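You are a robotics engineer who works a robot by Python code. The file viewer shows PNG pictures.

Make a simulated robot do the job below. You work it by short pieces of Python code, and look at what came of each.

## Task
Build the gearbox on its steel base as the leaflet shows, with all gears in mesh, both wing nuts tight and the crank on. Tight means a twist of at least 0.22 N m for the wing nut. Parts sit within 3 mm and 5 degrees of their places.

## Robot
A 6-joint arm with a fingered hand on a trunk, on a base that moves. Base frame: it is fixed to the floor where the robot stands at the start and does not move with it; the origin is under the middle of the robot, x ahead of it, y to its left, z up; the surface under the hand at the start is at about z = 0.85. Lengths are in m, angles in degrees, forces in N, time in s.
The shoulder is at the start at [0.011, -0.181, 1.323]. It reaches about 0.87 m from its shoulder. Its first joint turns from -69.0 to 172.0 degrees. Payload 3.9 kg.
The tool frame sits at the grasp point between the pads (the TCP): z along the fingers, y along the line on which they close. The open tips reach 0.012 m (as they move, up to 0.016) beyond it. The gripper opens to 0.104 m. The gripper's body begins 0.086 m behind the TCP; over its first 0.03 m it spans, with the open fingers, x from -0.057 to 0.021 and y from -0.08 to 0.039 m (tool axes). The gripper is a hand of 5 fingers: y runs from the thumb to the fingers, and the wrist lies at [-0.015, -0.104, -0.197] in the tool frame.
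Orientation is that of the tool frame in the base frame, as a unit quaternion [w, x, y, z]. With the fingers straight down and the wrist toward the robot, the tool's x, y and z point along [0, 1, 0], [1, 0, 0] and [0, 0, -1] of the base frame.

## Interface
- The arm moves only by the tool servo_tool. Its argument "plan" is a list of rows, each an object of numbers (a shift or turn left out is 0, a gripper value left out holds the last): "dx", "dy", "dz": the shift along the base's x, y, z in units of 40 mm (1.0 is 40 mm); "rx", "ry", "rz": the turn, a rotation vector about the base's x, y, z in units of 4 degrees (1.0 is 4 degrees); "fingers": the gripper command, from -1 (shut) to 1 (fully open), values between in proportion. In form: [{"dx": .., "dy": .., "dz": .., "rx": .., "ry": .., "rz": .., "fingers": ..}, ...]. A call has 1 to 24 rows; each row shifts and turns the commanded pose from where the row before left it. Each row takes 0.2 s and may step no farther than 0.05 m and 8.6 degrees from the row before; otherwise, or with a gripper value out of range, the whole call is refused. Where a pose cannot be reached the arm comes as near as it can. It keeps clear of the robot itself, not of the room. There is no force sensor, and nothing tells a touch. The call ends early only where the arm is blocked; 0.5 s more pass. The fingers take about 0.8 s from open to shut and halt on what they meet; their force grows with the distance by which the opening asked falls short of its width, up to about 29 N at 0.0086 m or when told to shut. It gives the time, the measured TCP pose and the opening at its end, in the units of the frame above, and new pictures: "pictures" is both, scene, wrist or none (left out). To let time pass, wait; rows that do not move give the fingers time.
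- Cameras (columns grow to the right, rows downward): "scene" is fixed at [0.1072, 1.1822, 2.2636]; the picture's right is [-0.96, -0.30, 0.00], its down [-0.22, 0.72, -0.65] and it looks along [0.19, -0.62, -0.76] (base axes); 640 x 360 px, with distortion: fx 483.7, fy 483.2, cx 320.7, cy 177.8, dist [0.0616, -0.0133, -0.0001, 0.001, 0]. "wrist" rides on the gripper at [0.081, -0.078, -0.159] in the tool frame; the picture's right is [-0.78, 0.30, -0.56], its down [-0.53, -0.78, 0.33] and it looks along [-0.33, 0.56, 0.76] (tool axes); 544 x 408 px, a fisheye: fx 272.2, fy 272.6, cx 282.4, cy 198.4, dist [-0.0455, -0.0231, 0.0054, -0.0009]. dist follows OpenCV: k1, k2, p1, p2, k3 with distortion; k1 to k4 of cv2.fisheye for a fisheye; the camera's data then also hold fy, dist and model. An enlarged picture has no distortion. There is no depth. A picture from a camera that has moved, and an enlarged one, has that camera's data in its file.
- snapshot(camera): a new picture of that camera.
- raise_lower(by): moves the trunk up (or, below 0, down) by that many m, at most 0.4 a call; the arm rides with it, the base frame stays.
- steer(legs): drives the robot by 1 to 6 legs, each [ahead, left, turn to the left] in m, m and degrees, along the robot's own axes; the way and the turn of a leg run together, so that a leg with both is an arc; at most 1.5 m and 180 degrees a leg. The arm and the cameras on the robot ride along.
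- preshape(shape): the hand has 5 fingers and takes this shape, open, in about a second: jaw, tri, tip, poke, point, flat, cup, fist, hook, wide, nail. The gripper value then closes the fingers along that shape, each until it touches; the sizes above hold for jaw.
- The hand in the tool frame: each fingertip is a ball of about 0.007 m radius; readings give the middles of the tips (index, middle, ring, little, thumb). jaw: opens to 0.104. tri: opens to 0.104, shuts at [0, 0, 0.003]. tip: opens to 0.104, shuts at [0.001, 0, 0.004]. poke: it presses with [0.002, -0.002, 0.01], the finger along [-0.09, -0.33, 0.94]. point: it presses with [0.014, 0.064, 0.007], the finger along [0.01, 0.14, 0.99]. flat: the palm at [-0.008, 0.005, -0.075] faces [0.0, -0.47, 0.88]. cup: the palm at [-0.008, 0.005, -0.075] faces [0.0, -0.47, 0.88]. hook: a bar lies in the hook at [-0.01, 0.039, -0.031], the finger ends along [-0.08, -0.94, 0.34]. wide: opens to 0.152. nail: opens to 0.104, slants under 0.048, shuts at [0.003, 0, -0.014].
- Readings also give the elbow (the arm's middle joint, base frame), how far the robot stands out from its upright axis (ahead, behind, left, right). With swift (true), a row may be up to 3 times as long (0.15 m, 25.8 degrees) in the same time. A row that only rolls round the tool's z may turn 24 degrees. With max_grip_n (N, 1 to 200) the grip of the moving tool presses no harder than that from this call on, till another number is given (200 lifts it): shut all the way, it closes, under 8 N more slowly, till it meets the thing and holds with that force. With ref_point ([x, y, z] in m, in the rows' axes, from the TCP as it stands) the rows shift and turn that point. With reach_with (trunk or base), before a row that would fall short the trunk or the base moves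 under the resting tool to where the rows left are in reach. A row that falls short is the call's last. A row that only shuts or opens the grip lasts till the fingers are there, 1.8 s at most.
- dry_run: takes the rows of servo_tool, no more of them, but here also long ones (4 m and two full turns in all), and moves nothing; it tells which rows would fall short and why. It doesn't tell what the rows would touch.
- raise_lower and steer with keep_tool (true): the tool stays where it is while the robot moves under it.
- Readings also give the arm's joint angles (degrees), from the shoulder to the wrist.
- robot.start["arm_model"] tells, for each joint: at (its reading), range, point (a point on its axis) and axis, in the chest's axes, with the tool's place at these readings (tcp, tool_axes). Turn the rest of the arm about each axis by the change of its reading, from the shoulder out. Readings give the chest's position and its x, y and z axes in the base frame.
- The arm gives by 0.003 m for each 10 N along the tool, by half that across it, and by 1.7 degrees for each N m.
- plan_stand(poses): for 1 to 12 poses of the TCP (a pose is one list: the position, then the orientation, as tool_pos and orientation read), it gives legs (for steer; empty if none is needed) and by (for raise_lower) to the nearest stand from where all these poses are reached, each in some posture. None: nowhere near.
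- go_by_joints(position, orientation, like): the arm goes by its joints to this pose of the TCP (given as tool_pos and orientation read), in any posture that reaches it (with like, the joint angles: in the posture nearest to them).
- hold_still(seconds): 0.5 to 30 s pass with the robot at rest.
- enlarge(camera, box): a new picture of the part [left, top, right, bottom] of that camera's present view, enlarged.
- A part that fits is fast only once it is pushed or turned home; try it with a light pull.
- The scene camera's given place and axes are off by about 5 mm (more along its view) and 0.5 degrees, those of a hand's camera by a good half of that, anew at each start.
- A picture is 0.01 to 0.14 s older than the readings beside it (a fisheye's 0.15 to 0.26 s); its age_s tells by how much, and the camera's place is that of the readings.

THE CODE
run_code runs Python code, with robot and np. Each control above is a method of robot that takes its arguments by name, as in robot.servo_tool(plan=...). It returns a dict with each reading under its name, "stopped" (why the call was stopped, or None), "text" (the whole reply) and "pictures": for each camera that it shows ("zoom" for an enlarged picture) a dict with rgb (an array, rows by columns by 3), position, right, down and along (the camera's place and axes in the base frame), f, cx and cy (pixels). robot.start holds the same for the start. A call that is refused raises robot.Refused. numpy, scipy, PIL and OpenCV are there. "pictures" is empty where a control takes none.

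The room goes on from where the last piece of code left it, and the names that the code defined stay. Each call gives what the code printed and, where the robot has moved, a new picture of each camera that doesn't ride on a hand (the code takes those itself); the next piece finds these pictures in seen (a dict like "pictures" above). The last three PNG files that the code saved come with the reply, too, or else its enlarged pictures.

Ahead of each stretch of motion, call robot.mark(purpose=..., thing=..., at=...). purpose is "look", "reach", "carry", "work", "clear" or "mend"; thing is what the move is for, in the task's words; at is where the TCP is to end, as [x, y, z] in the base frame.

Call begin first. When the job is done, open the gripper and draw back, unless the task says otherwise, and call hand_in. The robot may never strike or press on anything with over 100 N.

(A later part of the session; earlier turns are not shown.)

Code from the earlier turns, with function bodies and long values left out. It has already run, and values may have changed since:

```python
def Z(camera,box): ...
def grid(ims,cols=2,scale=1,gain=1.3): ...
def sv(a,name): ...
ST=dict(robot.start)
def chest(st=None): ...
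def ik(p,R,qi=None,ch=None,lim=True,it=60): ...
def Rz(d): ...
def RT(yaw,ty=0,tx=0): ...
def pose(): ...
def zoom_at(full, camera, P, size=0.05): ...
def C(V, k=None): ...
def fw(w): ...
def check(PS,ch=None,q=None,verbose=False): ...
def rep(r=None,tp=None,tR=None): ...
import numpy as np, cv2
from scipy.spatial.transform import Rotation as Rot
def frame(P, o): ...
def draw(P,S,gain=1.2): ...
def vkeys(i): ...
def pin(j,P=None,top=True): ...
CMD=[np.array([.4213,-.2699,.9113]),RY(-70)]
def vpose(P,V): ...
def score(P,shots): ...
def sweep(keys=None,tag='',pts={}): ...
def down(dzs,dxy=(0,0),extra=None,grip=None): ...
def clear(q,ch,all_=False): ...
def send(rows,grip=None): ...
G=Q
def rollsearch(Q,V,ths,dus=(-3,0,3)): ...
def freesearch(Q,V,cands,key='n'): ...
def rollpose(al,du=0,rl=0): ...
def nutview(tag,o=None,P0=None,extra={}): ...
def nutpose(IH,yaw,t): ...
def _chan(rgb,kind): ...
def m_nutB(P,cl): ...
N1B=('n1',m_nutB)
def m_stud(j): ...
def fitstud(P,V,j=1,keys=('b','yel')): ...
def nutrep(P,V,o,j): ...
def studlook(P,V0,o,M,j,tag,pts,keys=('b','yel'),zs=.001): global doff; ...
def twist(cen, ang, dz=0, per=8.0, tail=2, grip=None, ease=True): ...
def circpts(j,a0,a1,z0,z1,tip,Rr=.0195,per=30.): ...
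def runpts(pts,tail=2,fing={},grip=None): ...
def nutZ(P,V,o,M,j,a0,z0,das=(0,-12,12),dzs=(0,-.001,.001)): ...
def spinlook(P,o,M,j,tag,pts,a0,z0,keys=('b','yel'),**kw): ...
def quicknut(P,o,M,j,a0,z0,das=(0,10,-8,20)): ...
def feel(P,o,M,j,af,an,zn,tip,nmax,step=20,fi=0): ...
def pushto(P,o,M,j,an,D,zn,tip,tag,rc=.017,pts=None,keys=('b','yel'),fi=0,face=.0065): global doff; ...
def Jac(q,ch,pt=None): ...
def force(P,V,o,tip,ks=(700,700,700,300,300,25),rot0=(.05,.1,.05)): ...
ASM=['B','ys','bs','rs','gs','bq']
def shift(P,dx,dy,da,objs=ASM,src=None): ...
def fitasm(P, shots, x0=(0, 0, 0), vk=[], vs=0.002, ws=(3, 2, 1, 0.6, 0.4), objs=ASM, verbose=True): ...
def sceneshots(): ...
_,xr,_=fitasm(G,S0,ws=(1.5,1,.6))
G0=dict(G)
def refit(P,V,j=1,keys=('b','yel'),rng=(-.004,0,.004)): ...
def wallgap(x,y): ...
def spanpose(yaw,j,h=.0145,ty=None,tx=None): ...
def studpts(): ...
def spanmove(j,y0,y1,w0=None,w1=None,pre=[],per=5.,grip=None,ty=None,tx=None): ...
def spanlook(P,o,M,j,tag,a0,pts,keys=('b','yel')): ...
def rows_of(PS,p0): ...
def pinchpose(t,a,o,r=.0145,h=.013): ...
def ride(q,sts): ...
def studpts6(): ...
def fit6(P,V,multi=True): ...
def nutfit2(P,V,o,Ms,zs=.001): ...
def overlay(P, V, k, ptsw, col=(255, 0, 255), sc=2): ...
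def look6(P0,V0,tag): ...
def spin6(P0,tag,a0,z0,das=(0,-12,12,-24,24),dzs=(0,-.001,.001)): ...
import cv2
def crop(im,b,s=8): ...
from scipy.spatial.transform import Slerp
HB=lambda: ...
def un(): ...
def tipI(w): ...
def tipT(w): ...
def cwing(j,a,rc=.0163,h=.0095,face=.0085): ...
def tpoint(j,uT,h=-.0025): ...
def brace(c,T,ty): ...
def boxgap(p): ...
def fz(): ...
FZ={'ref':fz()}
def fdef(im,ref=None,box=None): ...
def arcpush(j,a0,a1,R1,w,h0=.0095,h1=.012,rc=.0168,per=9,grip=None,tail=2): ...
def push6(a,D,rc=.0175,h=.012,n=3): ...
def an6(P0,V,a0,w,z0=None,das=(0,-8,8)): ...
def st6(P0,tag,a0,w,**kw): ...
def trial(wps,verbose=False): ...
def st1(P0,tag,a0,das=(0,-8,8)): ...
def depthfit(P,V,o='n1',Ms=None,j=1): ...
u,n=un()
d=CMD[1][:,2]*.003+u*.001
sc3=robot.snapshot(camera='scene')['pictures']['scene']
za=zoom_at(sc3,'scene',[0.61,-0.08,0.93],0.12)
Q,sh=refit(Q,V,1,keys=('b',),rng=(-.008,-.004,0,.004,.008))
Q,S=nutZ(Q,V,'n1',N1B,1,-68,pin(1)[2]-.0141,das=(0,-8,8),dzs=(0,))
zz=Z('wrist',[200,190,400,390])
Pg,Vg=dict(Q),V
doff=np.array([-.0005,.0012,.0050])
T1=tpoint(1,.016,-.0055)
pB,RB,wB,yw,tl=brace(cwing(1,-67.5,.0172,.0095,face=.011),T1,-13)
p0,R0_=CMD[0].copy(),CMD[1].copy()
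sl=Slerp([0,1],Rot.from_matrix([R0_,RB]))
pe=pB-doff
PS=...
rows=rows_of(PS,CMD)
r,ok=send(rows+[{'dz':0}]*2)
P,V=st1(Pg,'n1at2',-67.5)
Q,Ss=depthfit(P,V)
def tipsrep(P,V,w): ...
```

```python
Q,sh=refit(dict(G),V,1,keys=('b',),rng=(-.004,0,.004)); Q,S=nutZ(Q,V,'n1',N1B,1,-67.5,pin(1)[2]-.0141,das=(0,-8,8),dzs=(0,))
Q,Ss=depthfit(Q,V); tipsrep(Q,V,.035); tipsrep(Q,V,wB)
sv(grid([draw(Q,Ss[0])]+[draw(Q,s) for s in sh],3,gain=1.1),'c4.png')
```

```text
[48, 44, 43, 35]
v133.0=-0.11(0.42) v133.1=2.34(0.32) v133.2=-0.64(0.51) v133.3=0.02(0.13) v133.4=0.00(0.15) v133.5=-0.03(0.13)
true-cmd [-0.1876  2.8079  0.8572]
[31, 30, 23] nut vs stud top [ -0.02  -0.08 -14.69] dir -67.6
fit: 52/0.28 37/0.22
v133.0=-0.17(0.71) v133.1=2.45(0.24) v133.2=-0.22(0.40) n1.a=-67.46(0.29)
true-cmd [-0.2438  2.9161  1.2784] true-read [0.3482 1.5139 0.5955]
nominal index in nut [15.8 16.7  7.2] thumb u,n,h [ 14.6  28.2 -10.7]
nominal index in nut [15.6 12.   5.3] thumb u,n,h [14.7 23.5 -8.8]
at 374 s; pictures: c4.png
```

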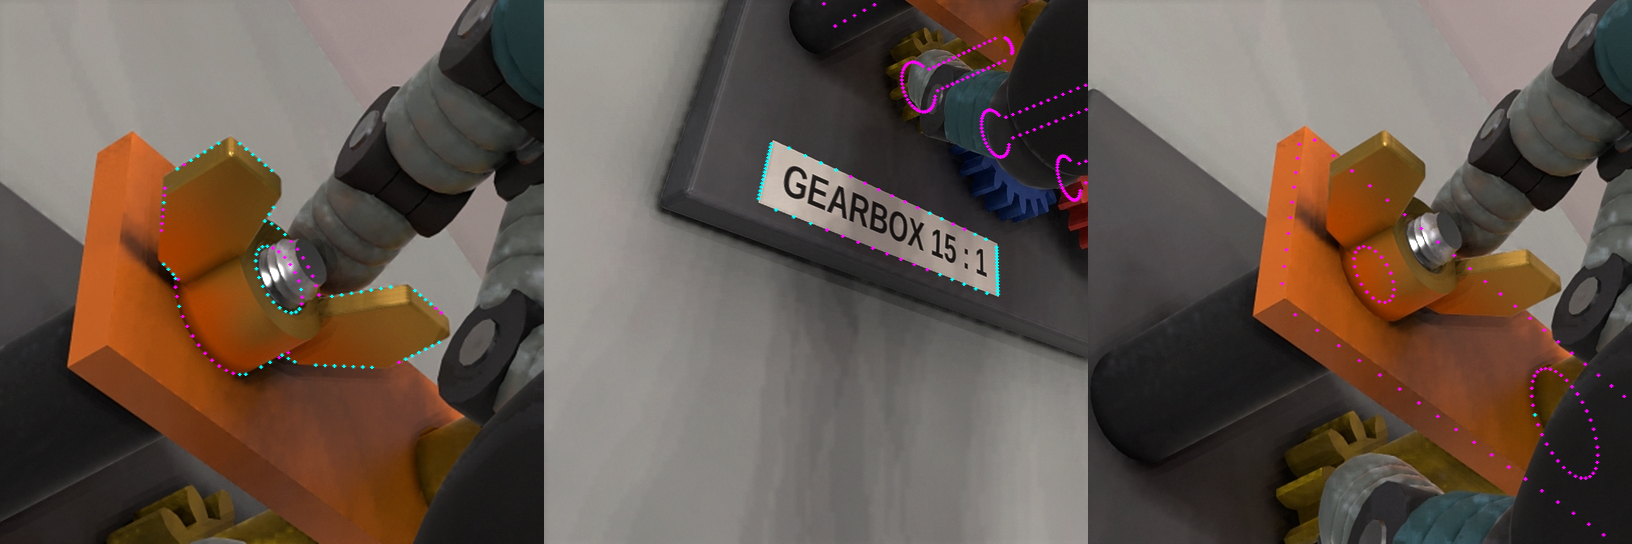

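```python
Pg,Vg=dict(Q),V; doff=vpose(Q,V)[0]-CMD[0]; u,n=un(); dxy=(.0014*u)[:2]
robot.mark(purpose='work',thing='wing nut 1',at=[float(x) for x in CMD[0]+np.r_[dxy,.003]])
r=down([.0032],dxy=tuple(float(x) for x in dxy),extra=[{'dz':0},{'fingers':fw(.028)},{'fingers':fw(.022)},{'fingers':-1},{'dz':0},{'dz':0},{'dz':0}],grip=22)
def st1b(tag,a0):
    V=sweep(tag=tag,pts=studpts()); Q,sh=refit(dict(G),V,1,keys=('b',),rng=(-.004,0,.004)); Q,S=nutZ(Q,V,'n1',N1B,1,a0,pin(1)[2]-.0143,das=(0,-8,-16,-24),dzs=(0,))
    tp,Rv=vpose(Q,V); t,Rn=frame(Q,'n1'); ft=np.array(ST['fingertips']); I_=tp+Rv@(ft[0]+[-.0015,-.001,.0005]); T_=tp+Rv@(ft[4]+[-.002,-.001,.0005]); dT=T_-np.r_[pin(1)[:2],HB()]
    print('give',np.round((tp-CMD[0]-doff)*1e3,1),'index in nut',np.round(Rn.T@(I_-t)*1e3,1),'thumb u,n,h',np.round([dT@u*1e3,dT@n*1e3,dT[2]*1e3],1),ft[0],ft[4],ST['width'])
    zz=zoom_at(C(V),'wrist',(I_+T_)/2+[0,0,.006],.035)
    sv(grid([draw(Q,S),zz['rgb'],draw(Q,sh[0])],3,gain=1.1),'a%d.png'%V['id']); return Q,V
P,V=st1b('n1sq22',-67.5)
```

```text
t=376.4 p=[ 0.6028 -0.0386  0.9258] yaw=16.64 z_axis=[ 0.4401 -0.0997 -0.8924] w=0.0111 err_mm=[0.5 3.4 5.3] err_deg=[ 0.23 -0.33  0.21]
[45, 41, 28, 23]
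v134.0=-0.48(0.48) v134.1=0.86(0.34) v134.2=0.01(0.65) v134.3=0.03(0.14) v134.4=0.01(0.15) v134.5=-0.02(0.14)
true-cmd [0.6417 5.2747 5.3884]
[24, 20, 15, 10] nut vs stud top [  0.03   0.11 -14.8 ] dir -69.8
give [0.9 2.4 4.1] index in nut [11.4  2.5  9.1] thumb u,n,h [13.4  6.5 11.6] [0.0027 0.0069 0.0023] [-0.0005 -0.0003 -0.003 ] 0.0111
at 376 s; pictures: scene, a134.png
```

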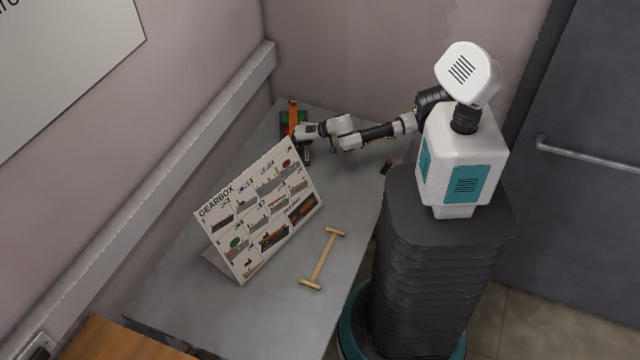

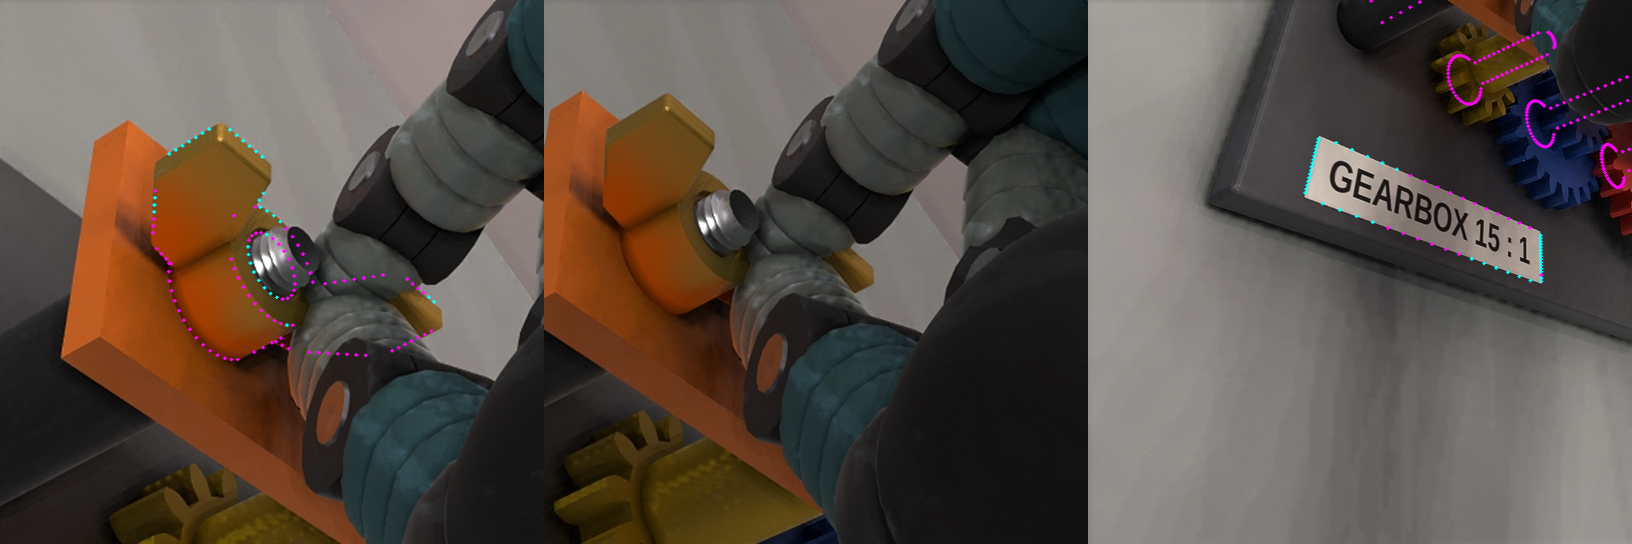

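```python
Pg,Vg=dict(P),V
ch=chest(); qn=np.array(ST['joint angles'],float); W1=.024
for o in [(20,-13,-12),(20,-13,-5),(30,-13,-8)]:
    R1p=RT(*o); c=cwing(1,-69,.018,.0125,face=.0095); p=c-R1p@tipI(W1); q,e=ik(p,R1p,qn,ch); Jt,_=Jac(q,ch,c)
    Cm=Jt[:3]@np.diag(1/np.array((700,700,700,300,300,25.)))@Jt[:3].T; B3=np.c_[u,n,[0,0,1.]]
    print(o,np.round(q),e,clear(q,ch),'thumb gap',boxgap(p+R1p@tipT(W1))); print(np.round(B3.T@Cm@B3*1e3,3))
print(doff)
```

```text
(20, -13, -12) [-18.  46.   0. 113.  13. -46.  24.] 7.149221572901382e-06 (0.087, 'leaf:hand') thumb gap 0.00477153090667188
[[ 0.406  0.093 -0.087]
 [ 0.093  0.342 -0.412]
 [-0.087 -0.412  0.606]]
(20, -13, -5) [-11.  44.   0. 113.  19. -59.  18.] 2.1221915433139723e-07 (0.076, 'leaf:cam') thumb gap 0.00788030847770561
[[ 0.436  0.086 -0.015]
 [ 0.086  0.366 -0.406]
 [-0.015 -0.406  0.598]]
(30, -13, -8) [-18.  53.   0. 112.  28. -44.  13.] 2.4266220512511146e-07 (0.075, 'wall:elbow') thumb gap 0.005931652792069767
[[ 0.45   0.077 -0.083]
 [ 0.077  0.343 -0.403]
 [-0.083 -0.403  0.559]]
[-0.0002  0.0029  0.0013]
at 376 s; pictures: none, as the robot has not moved
```

```python
R1p=RT(20,-13,-10); c=cwing(1,-68,.018,.0125,face=.0095); pe=c-R1p@tipI(W1)-doff; p0,R0_=CMD[0].copy(),CMD[1].copy(); sl=Slerp([0,1],Rot.from_matrix([R0_,R1p])); print((pe-p0)*1e3)
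PS=[(p0+[0,0,.004],R0_),(p0+(pe-p0)*[.3,.3,0]+[0,0,.008],sl(.4).as_matrix()),(p0+(pe-p0)*[.7,.7,0]+[0,0,.008],sl(.8).as_matrix()),(pe+[0,0,.001],R1p),(pe,R1p)]
assert check(PS); rows=rows_of(PS,CMD)
for i,w_ in {0:.010,1:.017,2:W1}.items(): rows[i]['fingers']=fw(w_)
robot.mark(purpose='mend',thing='wing nut 1',at=[float(x) for x in pe])
r,ok=send(rows+[{'dz':0}]*2,grip=200)
if ok: CMD[:]=PS[-1]
rep(r,*CMD)
P,V=st1b('n1ref',-67.5); Q,Ss=depthfit(P,V); tipsrep(Q,V,W1); FZ['ref1']=fz(); sv(FZ['ref1'],'fref1.png'); print(ST['chest position'],fdef(FZ['ref1']))
```

```text
[-1.6889 -2.8424  8.1596]
check: err 0.0000 margin 31 maxstep 11 (0.083, 'table:wrist') [-16.  46.   0. 113.  15. -49.  22.]
t=378.3 p=[ 0.5999 -0.0442  0.9288] yaw=21.24 z_axis=[ 0.2376 -0.1506 -0.9596] w=0.0242 err_mm=[-0.7  0.7  0.1] err_deg=[-0.12  0.09  0.07]
[46, 46, 45, 42]
v135.0=-0.49(0.61) v135.1=1.58(0.23) v135.2=0.83(0.56) v135.3=0.01(0.13) v135.4=-0.01(0.15) v135.5=0.05(0.14)
true-cmd [-1.5098  2.2754  0.9174]
[28, 23, 22, 14] nut vs stud top [ -0.13  -0.4  -15.08] dir -70.9
give [-1.3 -0.6 -0.4] index in nut [15.6 10.5 12. ] thumb u,n,h [19.8 30.1  6.5] [0.0016 0.02   0.0044] [-0.0006 -0.0202  0.0031] 0.0242
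fit: 55/0.23 39/0.19
v135.0=0.65(0.50) v135.1=1.66(0.18) v135.2=0.88(0.47) n1.a=-70.31(0.21)
true-cmd [-0.3692  2.3582  0.9717] true-read [0.3287 1.704  0.8483]
nominal index in nut [18.   9.9 12. ] thumb u,n,h [19.5 27.8  6.6]
[0.0245, 0.1966, 1.323] (array([ 0, -2]), 0.99)
at 378 s; pictures: scene, a135.png, fref1.png
```

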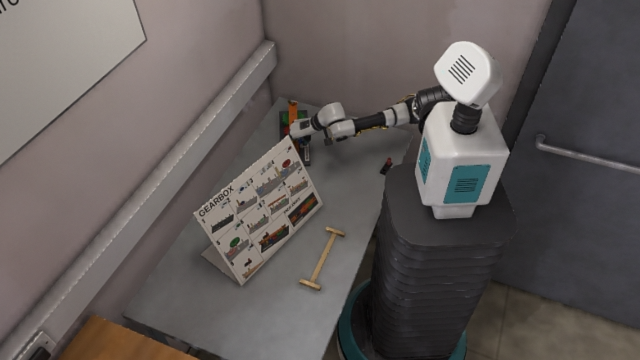

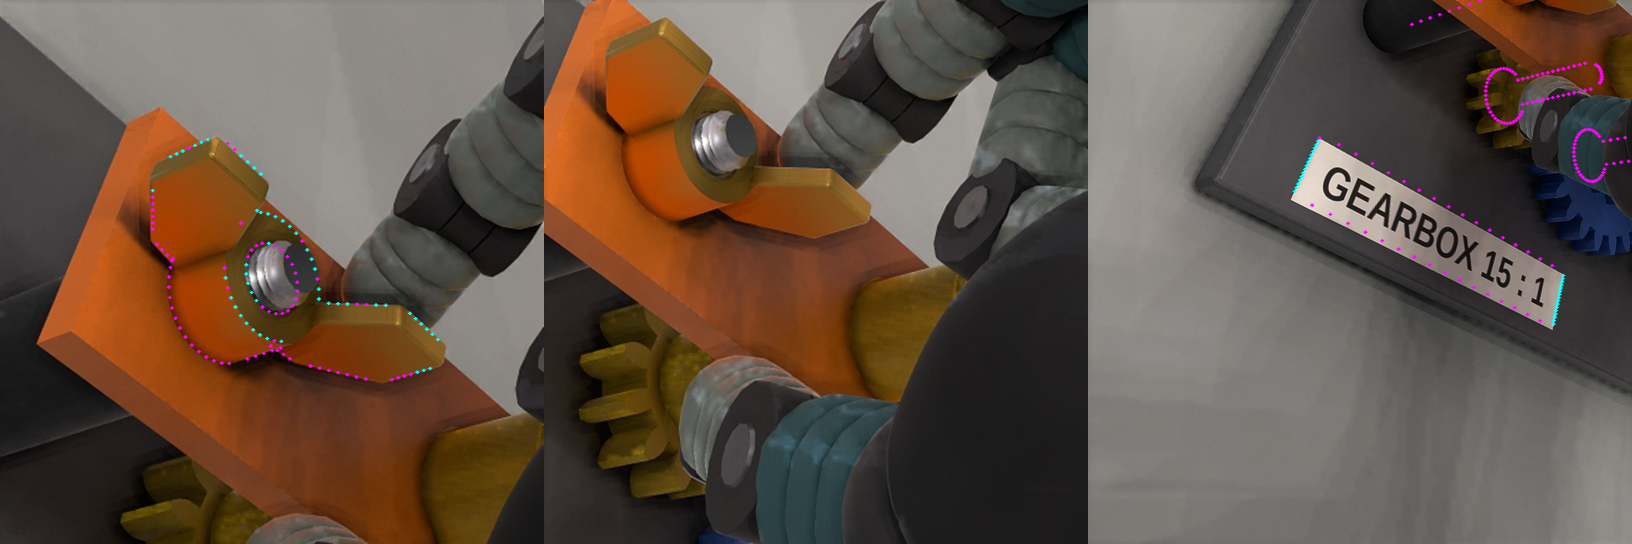

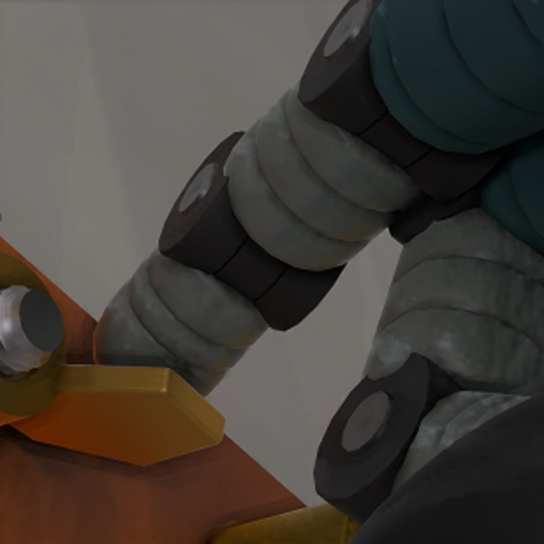

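```python
Pg,Vg=dict(Q),V; doff=vpose(Q,V)[0]-CMD[0]; C1=CMD[0].copy(); scR=robot.snapshot(camera='scene')['pictures']['scene']
SB=[296,140,326,170]
def sz(): return Z('scene',SB)['rgb']
SZ0=sz()
def sshift(im=None):
    im=sz() if im is None else im; g=lambda a:cv2.GaussianBlur(cv2.cvtColor(a,cv2.COLOR_RGB2GRAY).astype(np.float32),(0,0),2)
    return im
def push1(D,dz,du=0,n_=3):
    u,n=un(); p=C1+n*D+u*du-[0,0,dz]
    return runpts([CMD[0]+(p-CMD[0])*f for f in np.linspace(0,1,n_+1)[1:]],tail=2)
def look1(tag,a0):
    V=sweep(tag=tag,pts=studpts()); FZ[V['id']]=fz(); best=[]
    Q=dict(G); vk=vkeys(V['id'])
    for i in range(3): Q[vk[i]]=[.0003,.0015,.0005][i]
    Q,sh=refit(Q,V,1,keys=('b',),rng=(-.003,0,.003)); Q,S=nutZ(Q,V,'n1',N1B,1,a0,pin(1)[2]-.0145,das=(0,-6,-12),dzs=(0,)); Q,Ss=depthfit(Q,V); tipsrep(Q,V,W1)
    tp,Rv=vpose(Q,V); u,n=un(); g_=tp-CMD[0]-doff; print('give u,n,z',np.round([g_@u*1e3,g_@n*1e3,g_[2]*1e3],1),'finger px',fdef(FZ[V['id']],FZ['ref1']),ST['fingertips'][0],ST['fingertips'][4],ST['width'],ST['chest position'])
    sv(grid([draw(Q,Ss[0]),FZ[V['id']],draw(Q,sh[0])],3,gain=1.1),'a%d.png'%V['id']); return Q,V
robot.mark(purpose='work',thing='wing nut 1',at=[float(x) for x in C1+n*.009])
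r=push1(.0065,.0015)
P,V=look1('n1push1',-71)
sv(np.concatenate([SZ0,sz()],1),'sz.png')
```

```text
check: err 0.0000 margin 30 maxstep 1 (0.09, 'leaf:hand') [-18.  47.   0. 114.  14. -48.  24.]
t=379.8 p=[ 0.5951 -0.0459  0.9269] yaw=21.24 z_axis=[ 0.2403 -0.15   -0.959 ] w=0.0238 err_mm=[ 0.6  1.3 -0.3] err_deg=[-0.1  -0.06  0.09]
[65, 64, 64, 59]
v136.0=0.26(0.30) v136.1=2.33(0.21) v136.2=-0.55(0.29) v136.3=-0.08(0.12) v136.4=-0.02(0.15) v136.5=-0.00(0.12)
true-cmd [0.6311 2.6127 0.2347]
[26, 23, 21] nut vs stud top [ -0.03  -0.06 -15.33] dir -70.1
fit: 60/0.21 39/0.45
v136.0=0.02(0.53) v136.1=2.48(0.17) v136.2=0.80(0.47) n1.a=-70.34(0.24)
true-cmd [0.3888 2.7667 1.5854] true-read [-0.1937  1.5149  1.862 ]
nominal index in nut [18.   4.3 11.1] thumb u,n,h [19.4 33.4  5.6]
give u,n,z [-0.1 -0.9  0.6] finger px (array([10, -2]), 0.99) [0.0003, 0.0208, 0.0038] [-0.0006, -0.0202, 0.0031] 0.0238 [0.0245, 0.1966, 1.323]
at 380 s; pictures: scene, a136.png, sz.png
```

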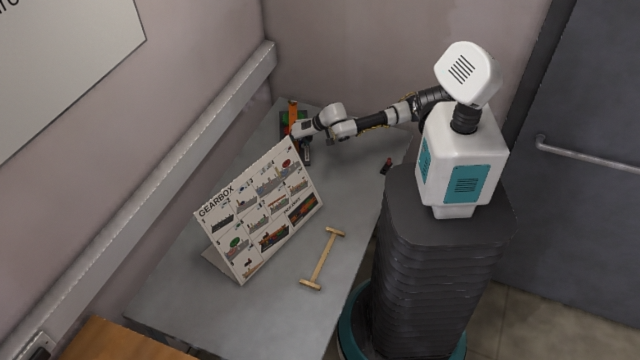

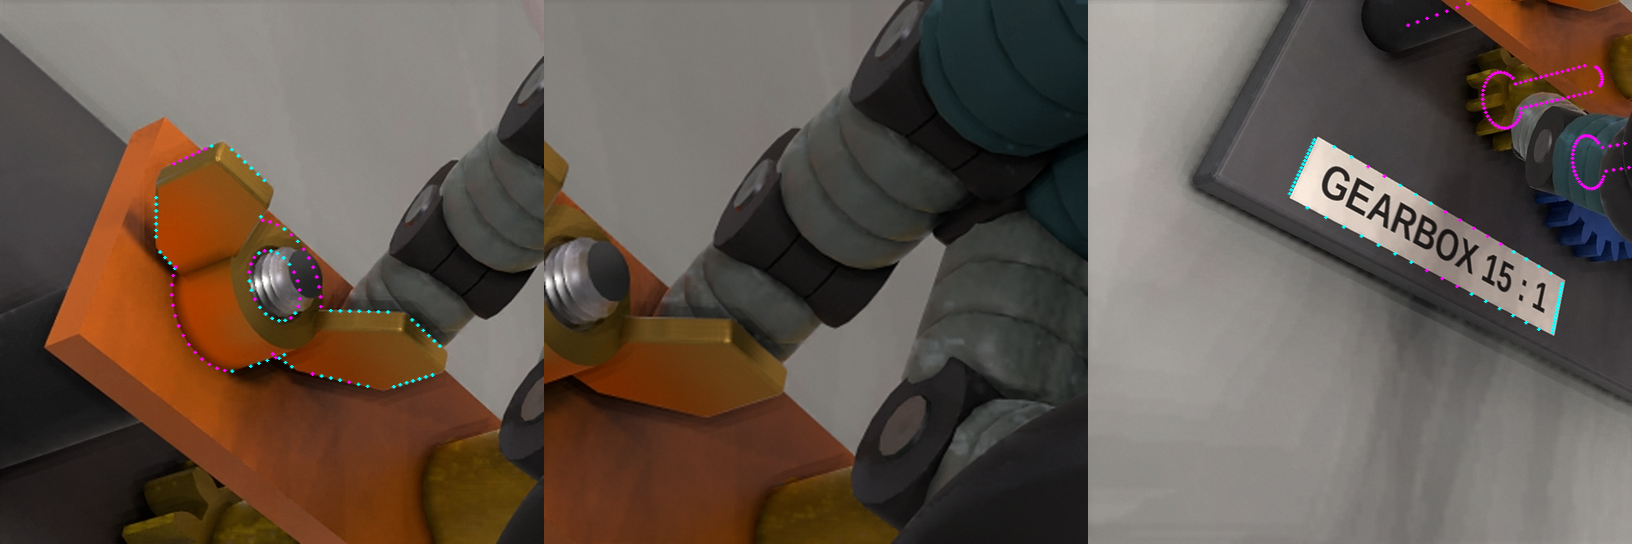

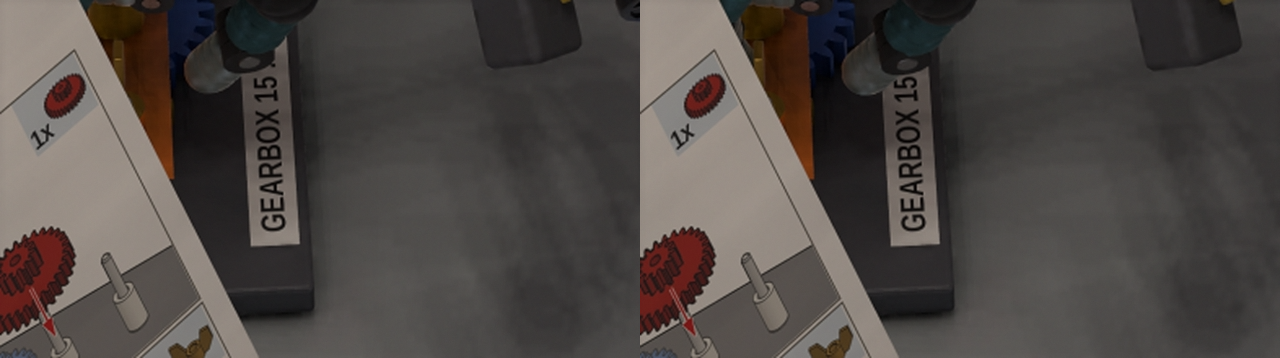

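```python
r=push1(.0115,.0035)
P,V=look1('n1push2',-72)
sv(np.concatenate([SZ0,sz()],1),'sz2.png')
```

```text
check: err 0.0000 margin 30 maxstep 1 (0.085, 'wall:elbow') [-20.  48.   0. 114.  14. -47.  26.]
t=381.3 p=[ 0.5916 -0.0472  0.9271] yaw=21.24 z_axis=[ 0.2456 -0.1489 -0.9579] w=0.0246 err_mm=[1.8 1.7 1.9] err_deg=[-0.04 -0.38  0.12]
[52, 51, 48, 39]
v137.0=0.73(0.33) v137.1=1.97(0.24) v137.2=-0.04(0.49) v137.3=0.03(0.13) v137.4=0.01(0.15) v137.5=-0.03(0.13)
true-cmd [1.9586 4.3661 2.3488]
[30, 30, 29] nut vs stud top [  0.02   0.03 -14.69] dir -70.6
fit: 66/0.29 37/0.23
v137.0=0.60(0.51) v137.1=1.96(0.16) v137.2=0.46(0.45) n1.a=-70.59(0.24)
true-cmd [1.8261 4.3574 2.848 ] true-read [0.0664 2.6383 0.9247]
nominal index in nut [17.1  1.3 10.5] thumb u,n,h [18.4 36.5  4.8]
give u,n,z [-1.1 -2.8  1.9] finger px (array([ 15, -12]), 0.98) [-0.0009, 0.0224, 0.0045] [-0.0006, -0.0202, 0.0031] 0.0246 [0.0246, 0.1965, 1.323]
at 381 s; pictures: scene, a137.png, sz2.png
```

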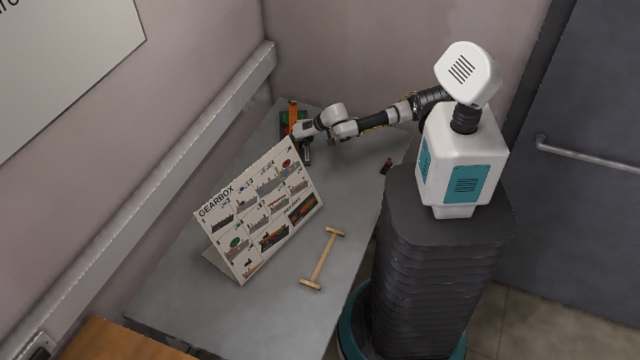

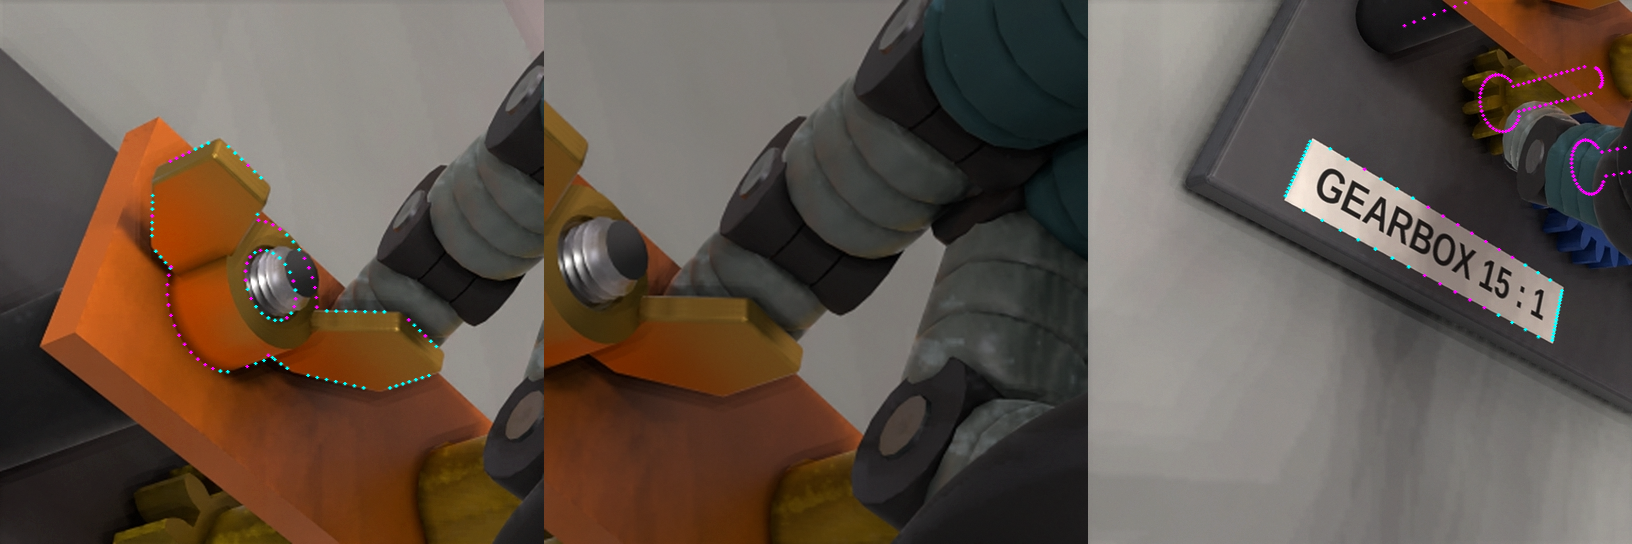

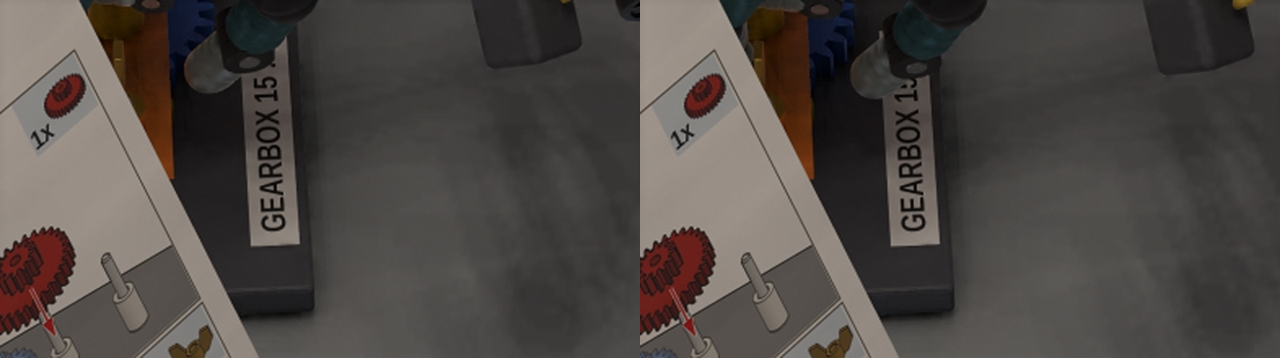

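```python
r=push1(.016,.0055,du=.001)
P,V=look1('n1push3',-73)
sv(np.concatenate([SZ0,sz()],1),'sz3.png')
```

```text
check: err 0.0000 margin 30 maxstep 1 (0.08, 'wall:elbow') [-21.  49.   0. 114.  13. -46.  28.]
t=382.9 p=[ 0.5916 -0.0479  0.9281] yaw=21.33 z_axis=[ 0.2508 -0.1449 -0.9571] w=0.0254 err_mm=[5.6 3.5 4.9] err_deg=[ 0.16 -0.67  0.26]
[55, 54, 47, 47]
v138.0=0.92(0.34) v138.1=3.85(0.24) v138.2=-0.24(0.52) v138.3=0.00(0.13) v138.4=-0.00(0.15) v138.5=-0.02(0.13)
true-cmd [5.666  5.0296 3.922 ]
[31, 29, 28] nut vs stud top [ -0.01  -0.02 -15.01] dir -71.0
fit: 61/0.23 35/0.28
v138.0=0.86(0.56) v138.1=3.89(0.17) v138.2=0.56(0.48) n1.a=-71.05(0.27)
true-cmd [5.6082 5.0679 4.7178] true-read [-0.0075  1.5227 -0.2056]
nominal index in nut [18.8  0.7 10.5] thumb u,n,h [20.1 37.1  4.6]
give u,n,z [-0.4 -6.5  3.7] finger px (array([  2, -23]), 0.99) [0.0019, 0.0228, 0.0045] [-0.0006, -0.0202, 0.0031] 0.0254 [0.0246, 0.1966, 1.323]
at 383 s; pictures: scene, a138.png, sz3.png
```

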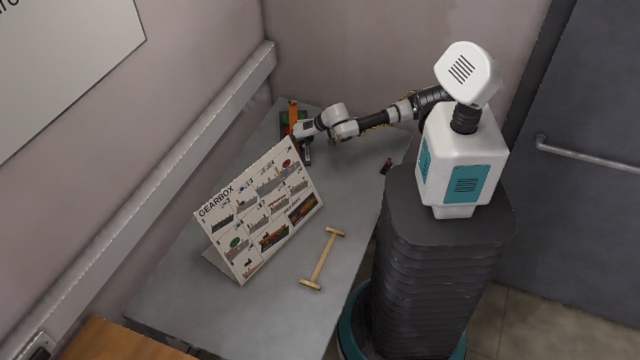

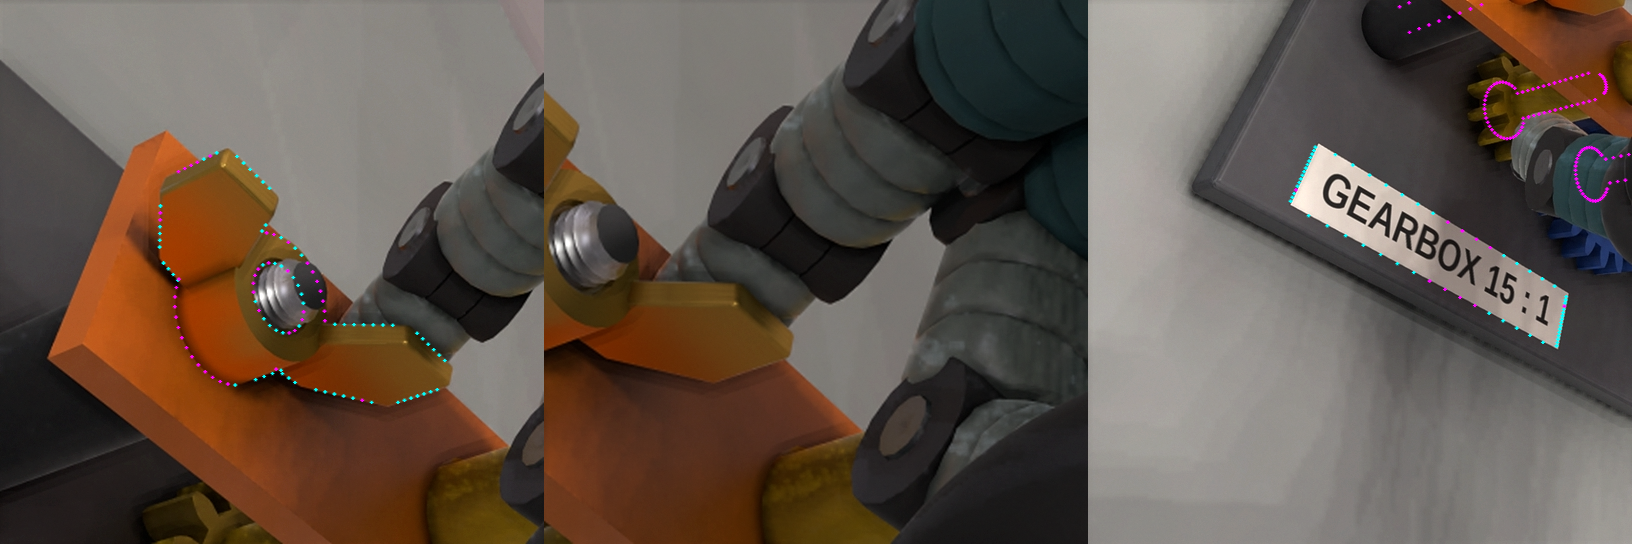

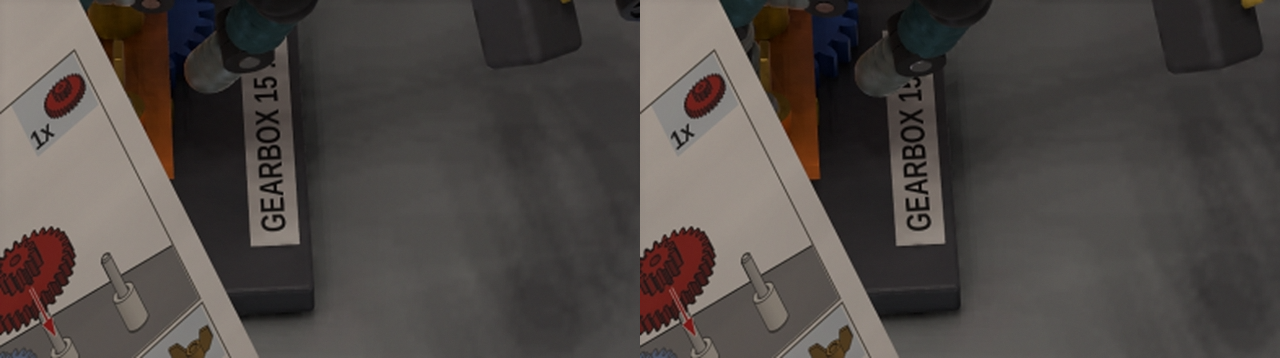

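```python
r,ok=send([{'dz':0}]*2,grip=8); rep(r,*CMD)
P,V=look1('n1cap8',-71)
```

```text
t=384.0 p=[ 0.5888 -0.0494  0.9268] yaw=20.92 z_axis=[ 0.2453 -0.1496 -0.9578] w=0.0217 err_mm=[2.8 2.  3.6] err_deg=[-0.   -0.41 -0.19]
[30, 22, 15, 13]
v139.0=5.44(0.45) v139.1=5.84(0.20) v139.2=0.19(0.45) v139.3=0.11(0.11) v139.4=-0.01(0.14) v139.5=-0.06(0.14)
true-cmd [6.674  3.3728 2.016 ]
[21, 19, 17] nut vs stud top [  0.01   0.09 -15.64] dir -75.6
fit: 56/0.31 31/0.30
v139.0=6.57(0.61) v139.1=5.22(0.18) v139.2=0.75(0.53) n1.a=-75.83(0.32)
true-cmd [7.803  2.7539 2.5813] true-read [ 4.9873  0.7087 -1.0421]
nominal index in nut [21.6  3.8  8.2] thumb u,n,h [22.9 36.   2.6]
give u,n,z [ 2.5 -7.8  1.6] finger px (array([ 4, 11]), 0.99) [-0.0007, 0.0199, 0.004] [-0.0006, -0.0202, 0.0031] 0.0217 [0.0245, 0.1966, 1.323]
at 384 s; pictures: scene, a139.png
```

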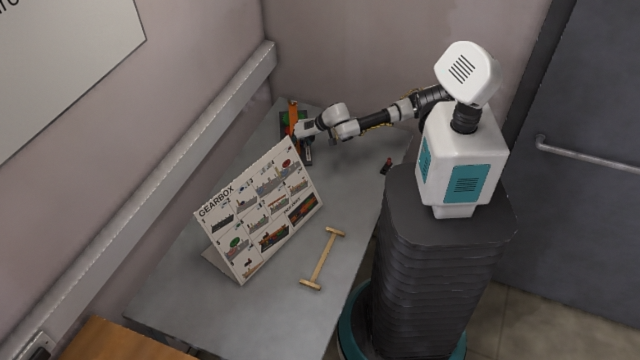

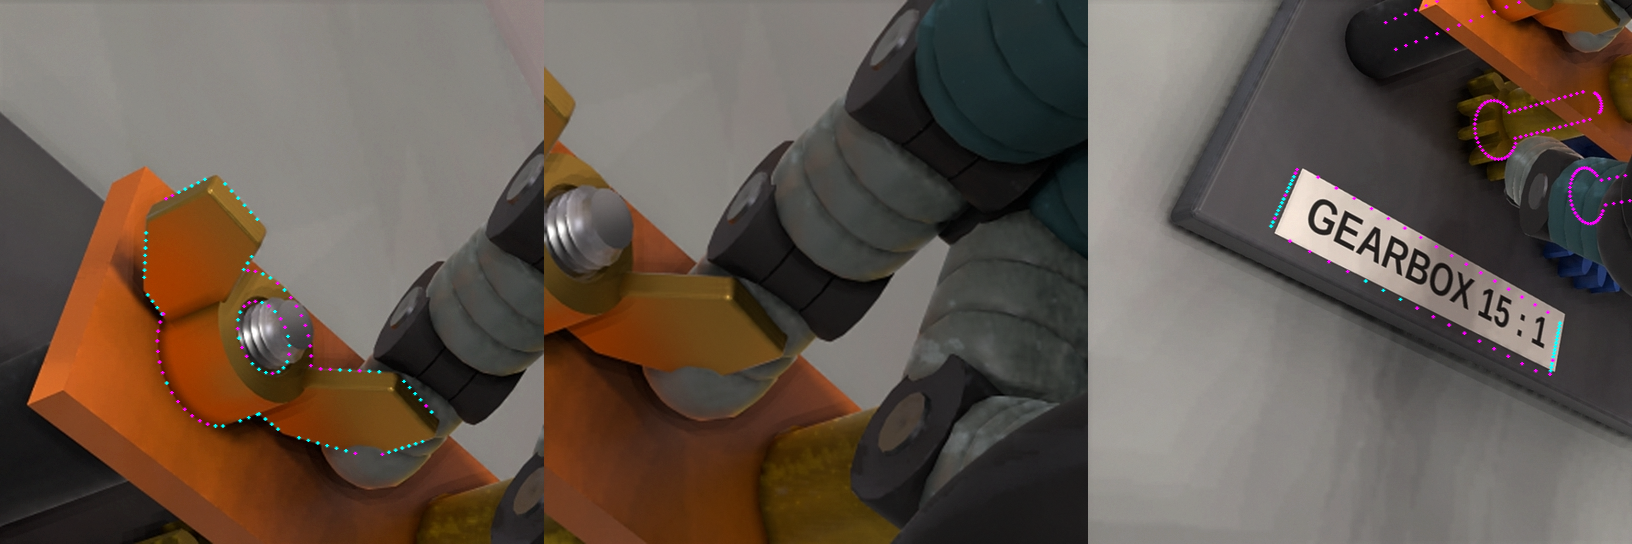

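```python
sv(np.concatenate([SZ0,sz()],1),'sz4.png')
print(xr, ASM)
```

```text
[-0.0006  0.0002 -0.0013] ['B', 'ys', 'bs', 'rs', 'gs', 'bq']
at 384 s; pictures: sz4.png
```

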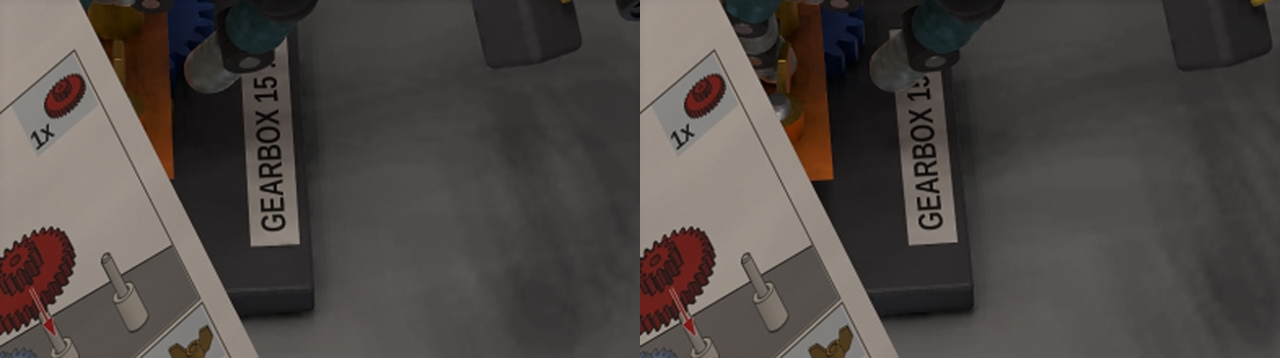

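```python
shs=sceneshots(); best=[]
for da in (.01,.02,.03):
    c=pin(4)[:2]; piv=pin(6)[:2]; d=(Rz(np.degrees(da))[:2,:2]-np.eye(2))@(c-piv)
    Qs,x,s_=fitasm(dict(G),shs,x0=(d[0]+xr[0],d[1]+xr[1],da)); best.append((s_,x,Qs))
s_,x,Qs=max(best,key=lambda b:b[0]); score(Qs,shs); xs=x[:3]-xr; print('shift',xs[:2]*1e3,np.degrees(xs[2]))
Gn=shift(G,*xs); print('stud1 moved',(pin(1,Gn)-pin(1))*1e3,'stud6',(pin(6,Gn)-pin(6))*1e3,'vs original',(pin(1,Gn)-pin(1,G0))*1e3,np.degrees(Gn['B.a']-G0['B.a']))
sv(grid([draw(Qs,s) for s in shs],3),'sc5.png')
```

```text
shift mm [-2.36  0.36] deg 0.95 view [] [(30, 0.45), (176, 0.18), (4, 0.05)]
shift mm [-2.36  0.37] deg 0.95 view [] [(31, 0.45), (178, 0.18), (5, 0.09)]
shift mm [-2.36  0.37] deg 0.95 view [] [(30, 0.46), (175, 0.17), (5, 0.09)]
shift [-1.7625  0.1257] 1.0220945842639089
stud1 moved [-4.2403 -0.8359  0.    ] stud6 [0.2627 0.9116 0.    ] vs original [-11.8842  -3.9211   0.    ] 2.7842386975873885
at 384 s; pictures: sc5.png
```

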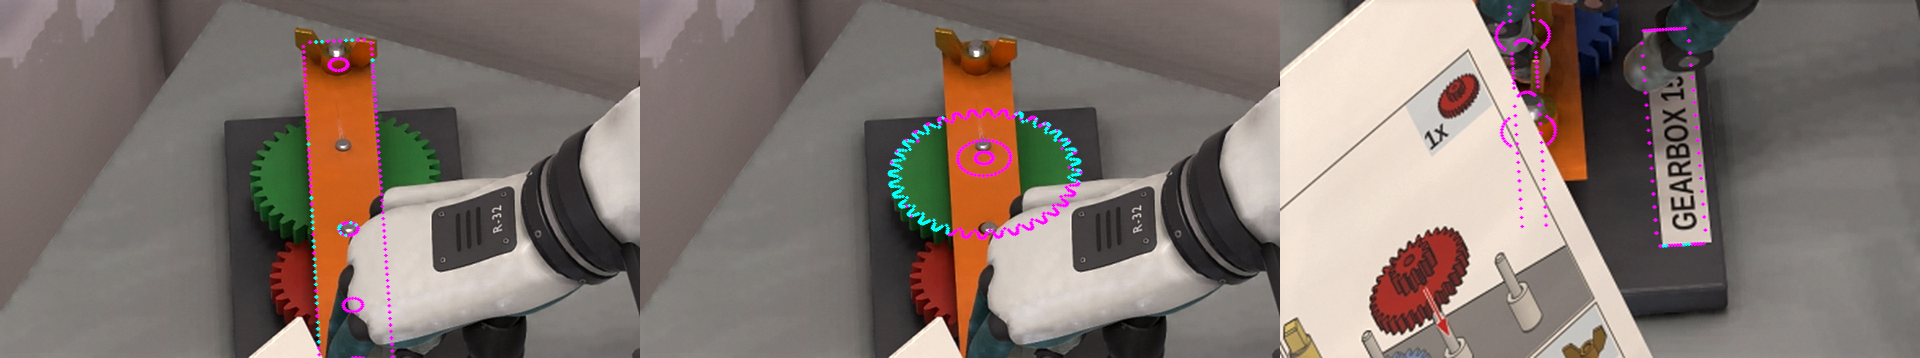

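```python
G1=dict(G)
G['bq.a']+=.0045; G['bq.x']+=.0002; G['bq.y']+=.0001
shs=sceneshots(); best=[]
for da in (.018,.024,.03):
    c=pin(4)[:2]; piv=pin(6)[:2]; d=(Rz(np.degrees(da))[:2,:2]-np.eye(2))@(c-piv)
    Qs,x,s_=fitasm(dict(G),shs,x0=(d[0]+xr[0],d[1]+xr[1],da),ws=(1.5,1,.6,.4)); best.append((s_,x,Qs))
s_,x,Qs=max(best,key=lambda b:b[0]); score(Qs,shs); xs=x[:3]-xr; print('shift',xs[:2]*1e3,np.degrees(xs[2]))
Gn=shift(G,*xs); print('stud1 moved',(pin(1,Gn)-pin(1))*1e3,'stud6',(pin(6,Gn)-pin(6))*1e3)
sv(grid([draw(Qs,s) for s in shs],3),'sc6.png')
```

```text
shift mm [-2.68  0.15] deg 1.09 view [] [(76, 0.26), (160, 0.35), (13, 0.18)]
shift mm [-2.69  0.16] deg 1.10 view [] [(77, 0.27), (164, 0.35), (13, 0.17)]
shift mm [-2.61  0.19] deg 1.05 view [] [(56, 0.35), (170, 0.33), (13, 0.17)]
shift [-2.0917 -0.0776] 1.1700891020221134
stud1 moved [-4.9268 -1.1821  0.    ] stud6 [0.2255 0.8251 0.    ]
at 384 s; pictures: sc6.png
```

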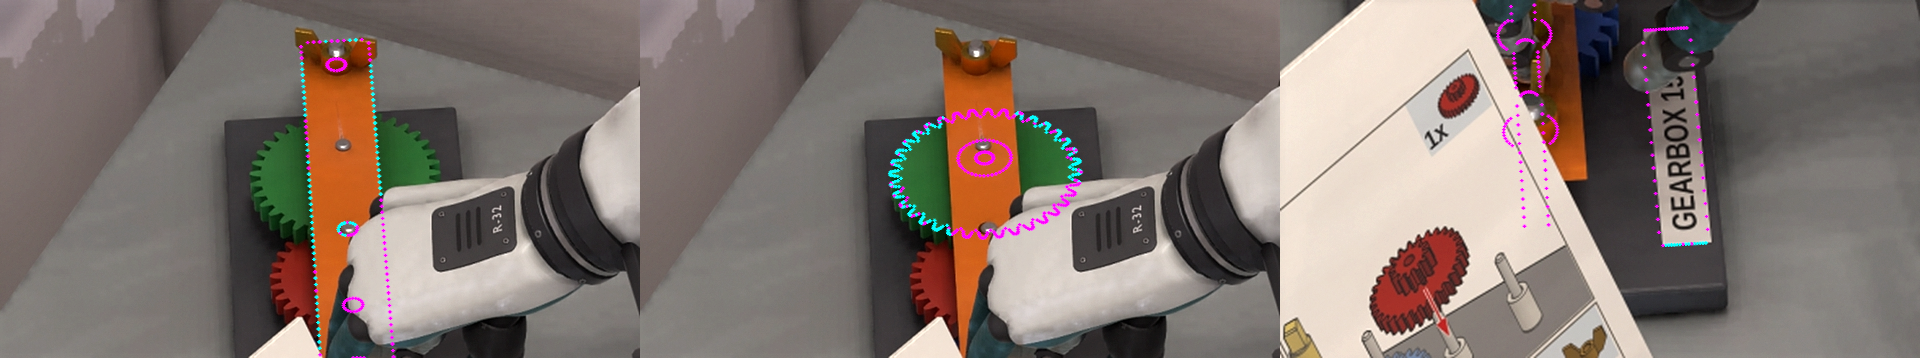

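```python
da=np.radians(1.3); c=pin(4)[:2]; piv=pin(6)[:2]; d=(Rz(1.3)[:2,:2]-np.eye(2))@(c-piv)+[.0002,.0008]
Gn=shift(G,d[0],d[1],da); print((pin(1,Gn)-pin(1))*1e3)
G.update(Gn); G.update({'n1.x':pin(1)[0],'n1.y':pin(1)[1],'n1.z':HB()+.0002,'n1.a':np.radians(-75.8),'n2.x':pin(6)[0],'n2.y':pin(6)[1],'n2.a':G['n2.a']+da}); u,n=un()
Q,sh=refit(dict(G),V,1,keys=('b',),rng=(-.003,0,.003)); Q,Ss=depthfit(Q,V); tipsrep(Q,V,W1)
ch=chest(); qn=np.array(ST['joint angles'],float)
T1=tpoint(1,.0175,-.0105)-n*.0016
for ty in (-10,-13,-16):
    pB,RB,wB,yw,tl=brace(cwing(1,-76,.0172,.0088,face=.012),T1,ty); q,e=ik(pB,RB,qn,ch); print(ty,pB,round(wB,4),round(yw,1),round(tl,1),np.round(q),e,clear(q,ch,True))
    print('   shaft top in tool',np.round(RB.T@(np.r_[pin(2)[:2],.952]-pB)*1e3,1),'inner wing tip',np.round(RB.T@(cwing(1,-76,.0206,.0197,0)-pB)*1e3,1))
sv(grid([draw(Q,Ss[0])]+[draw(Q,s) for s in sh],3,gain=1.1),'c5.png')
```

```text
[-5.5219 -1.4366  0.    ]
[61, 59, 46, 35]
v139.0=1.33(0.27) v139.1=3.82(0.20) v139.2=-0.12(0.33) v139.3=0.00(0.12) v139.4=-0.01(0.15) v139.5=-0.01(0.12)
true-cmd [2.5656 1.3554 1.7069]
fit: 55/0.26 29/0.21
v139.0=1.45(0.55) v139.1=3.67(0.16) v139.2=0.49(0.49) n1.a=-75.55(0.29)
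true-cmd [2.683  1.1986 2.3162] true-read [-0.1328 -0.8466 -1.3072]
nominal index in nut [21.8  4.1  7.9] thumb u,n,h [22.3 36.2  2.3]
-10 [ 0.5961 -0.0429  0.9195] 0.0237 19.9 31.0 [-27.  44.   0. 100. -40. -17.  77.] 4.568961737997016e-06 {'wall': (0.085, 'elbow'), 'duct': (0.225, 'hand'), 'back': (0.264, 'hand'), 'leaf': (0.097, 'hand'), 'table': (0.038, 'wrist')}
   shaft top in tool [-38.5  24.2 -16. ] inner wing tip [ -7.1  12.7 -10.8]
-13 [ 0.5961 -0.0427  0.9193] 0.0237 19.9 31.0 [-26.  41.   0. 101. -38. -21.  70.] 1.3680209716401968e-06 {'wall': (0.097, 'elbow'), 'duct': (0.225, 'hand'), 'back': (0.265, 'hand'), 'leaf': (0.094, 'hand'), 'table': (0.036, 'wrist')}
   shaft top in tool [-39.6  24.2 -13.7] inner wing tip [ -8.   12.7 -10.5]
-16 [ 0.5961 -0.0425  0.9192] 0.0237 19.9 31.0 [-24.  38.   0. 102. -39. -24.  65.] 1.522388878241279e-06 {'wall': (0.109, 'elbow'), 'duct': (0.226, 'hand'), 'back': (0.265, 'hand'), 'leaf': (0.09, 'hand'), 'table': (0.034, 'wrist')}
   shaft top in tool [-40.6  24.2 -11.4] inner wing tip [ -8.8  12.7 -10.1]
at 384 s; pictures: c5.png
```

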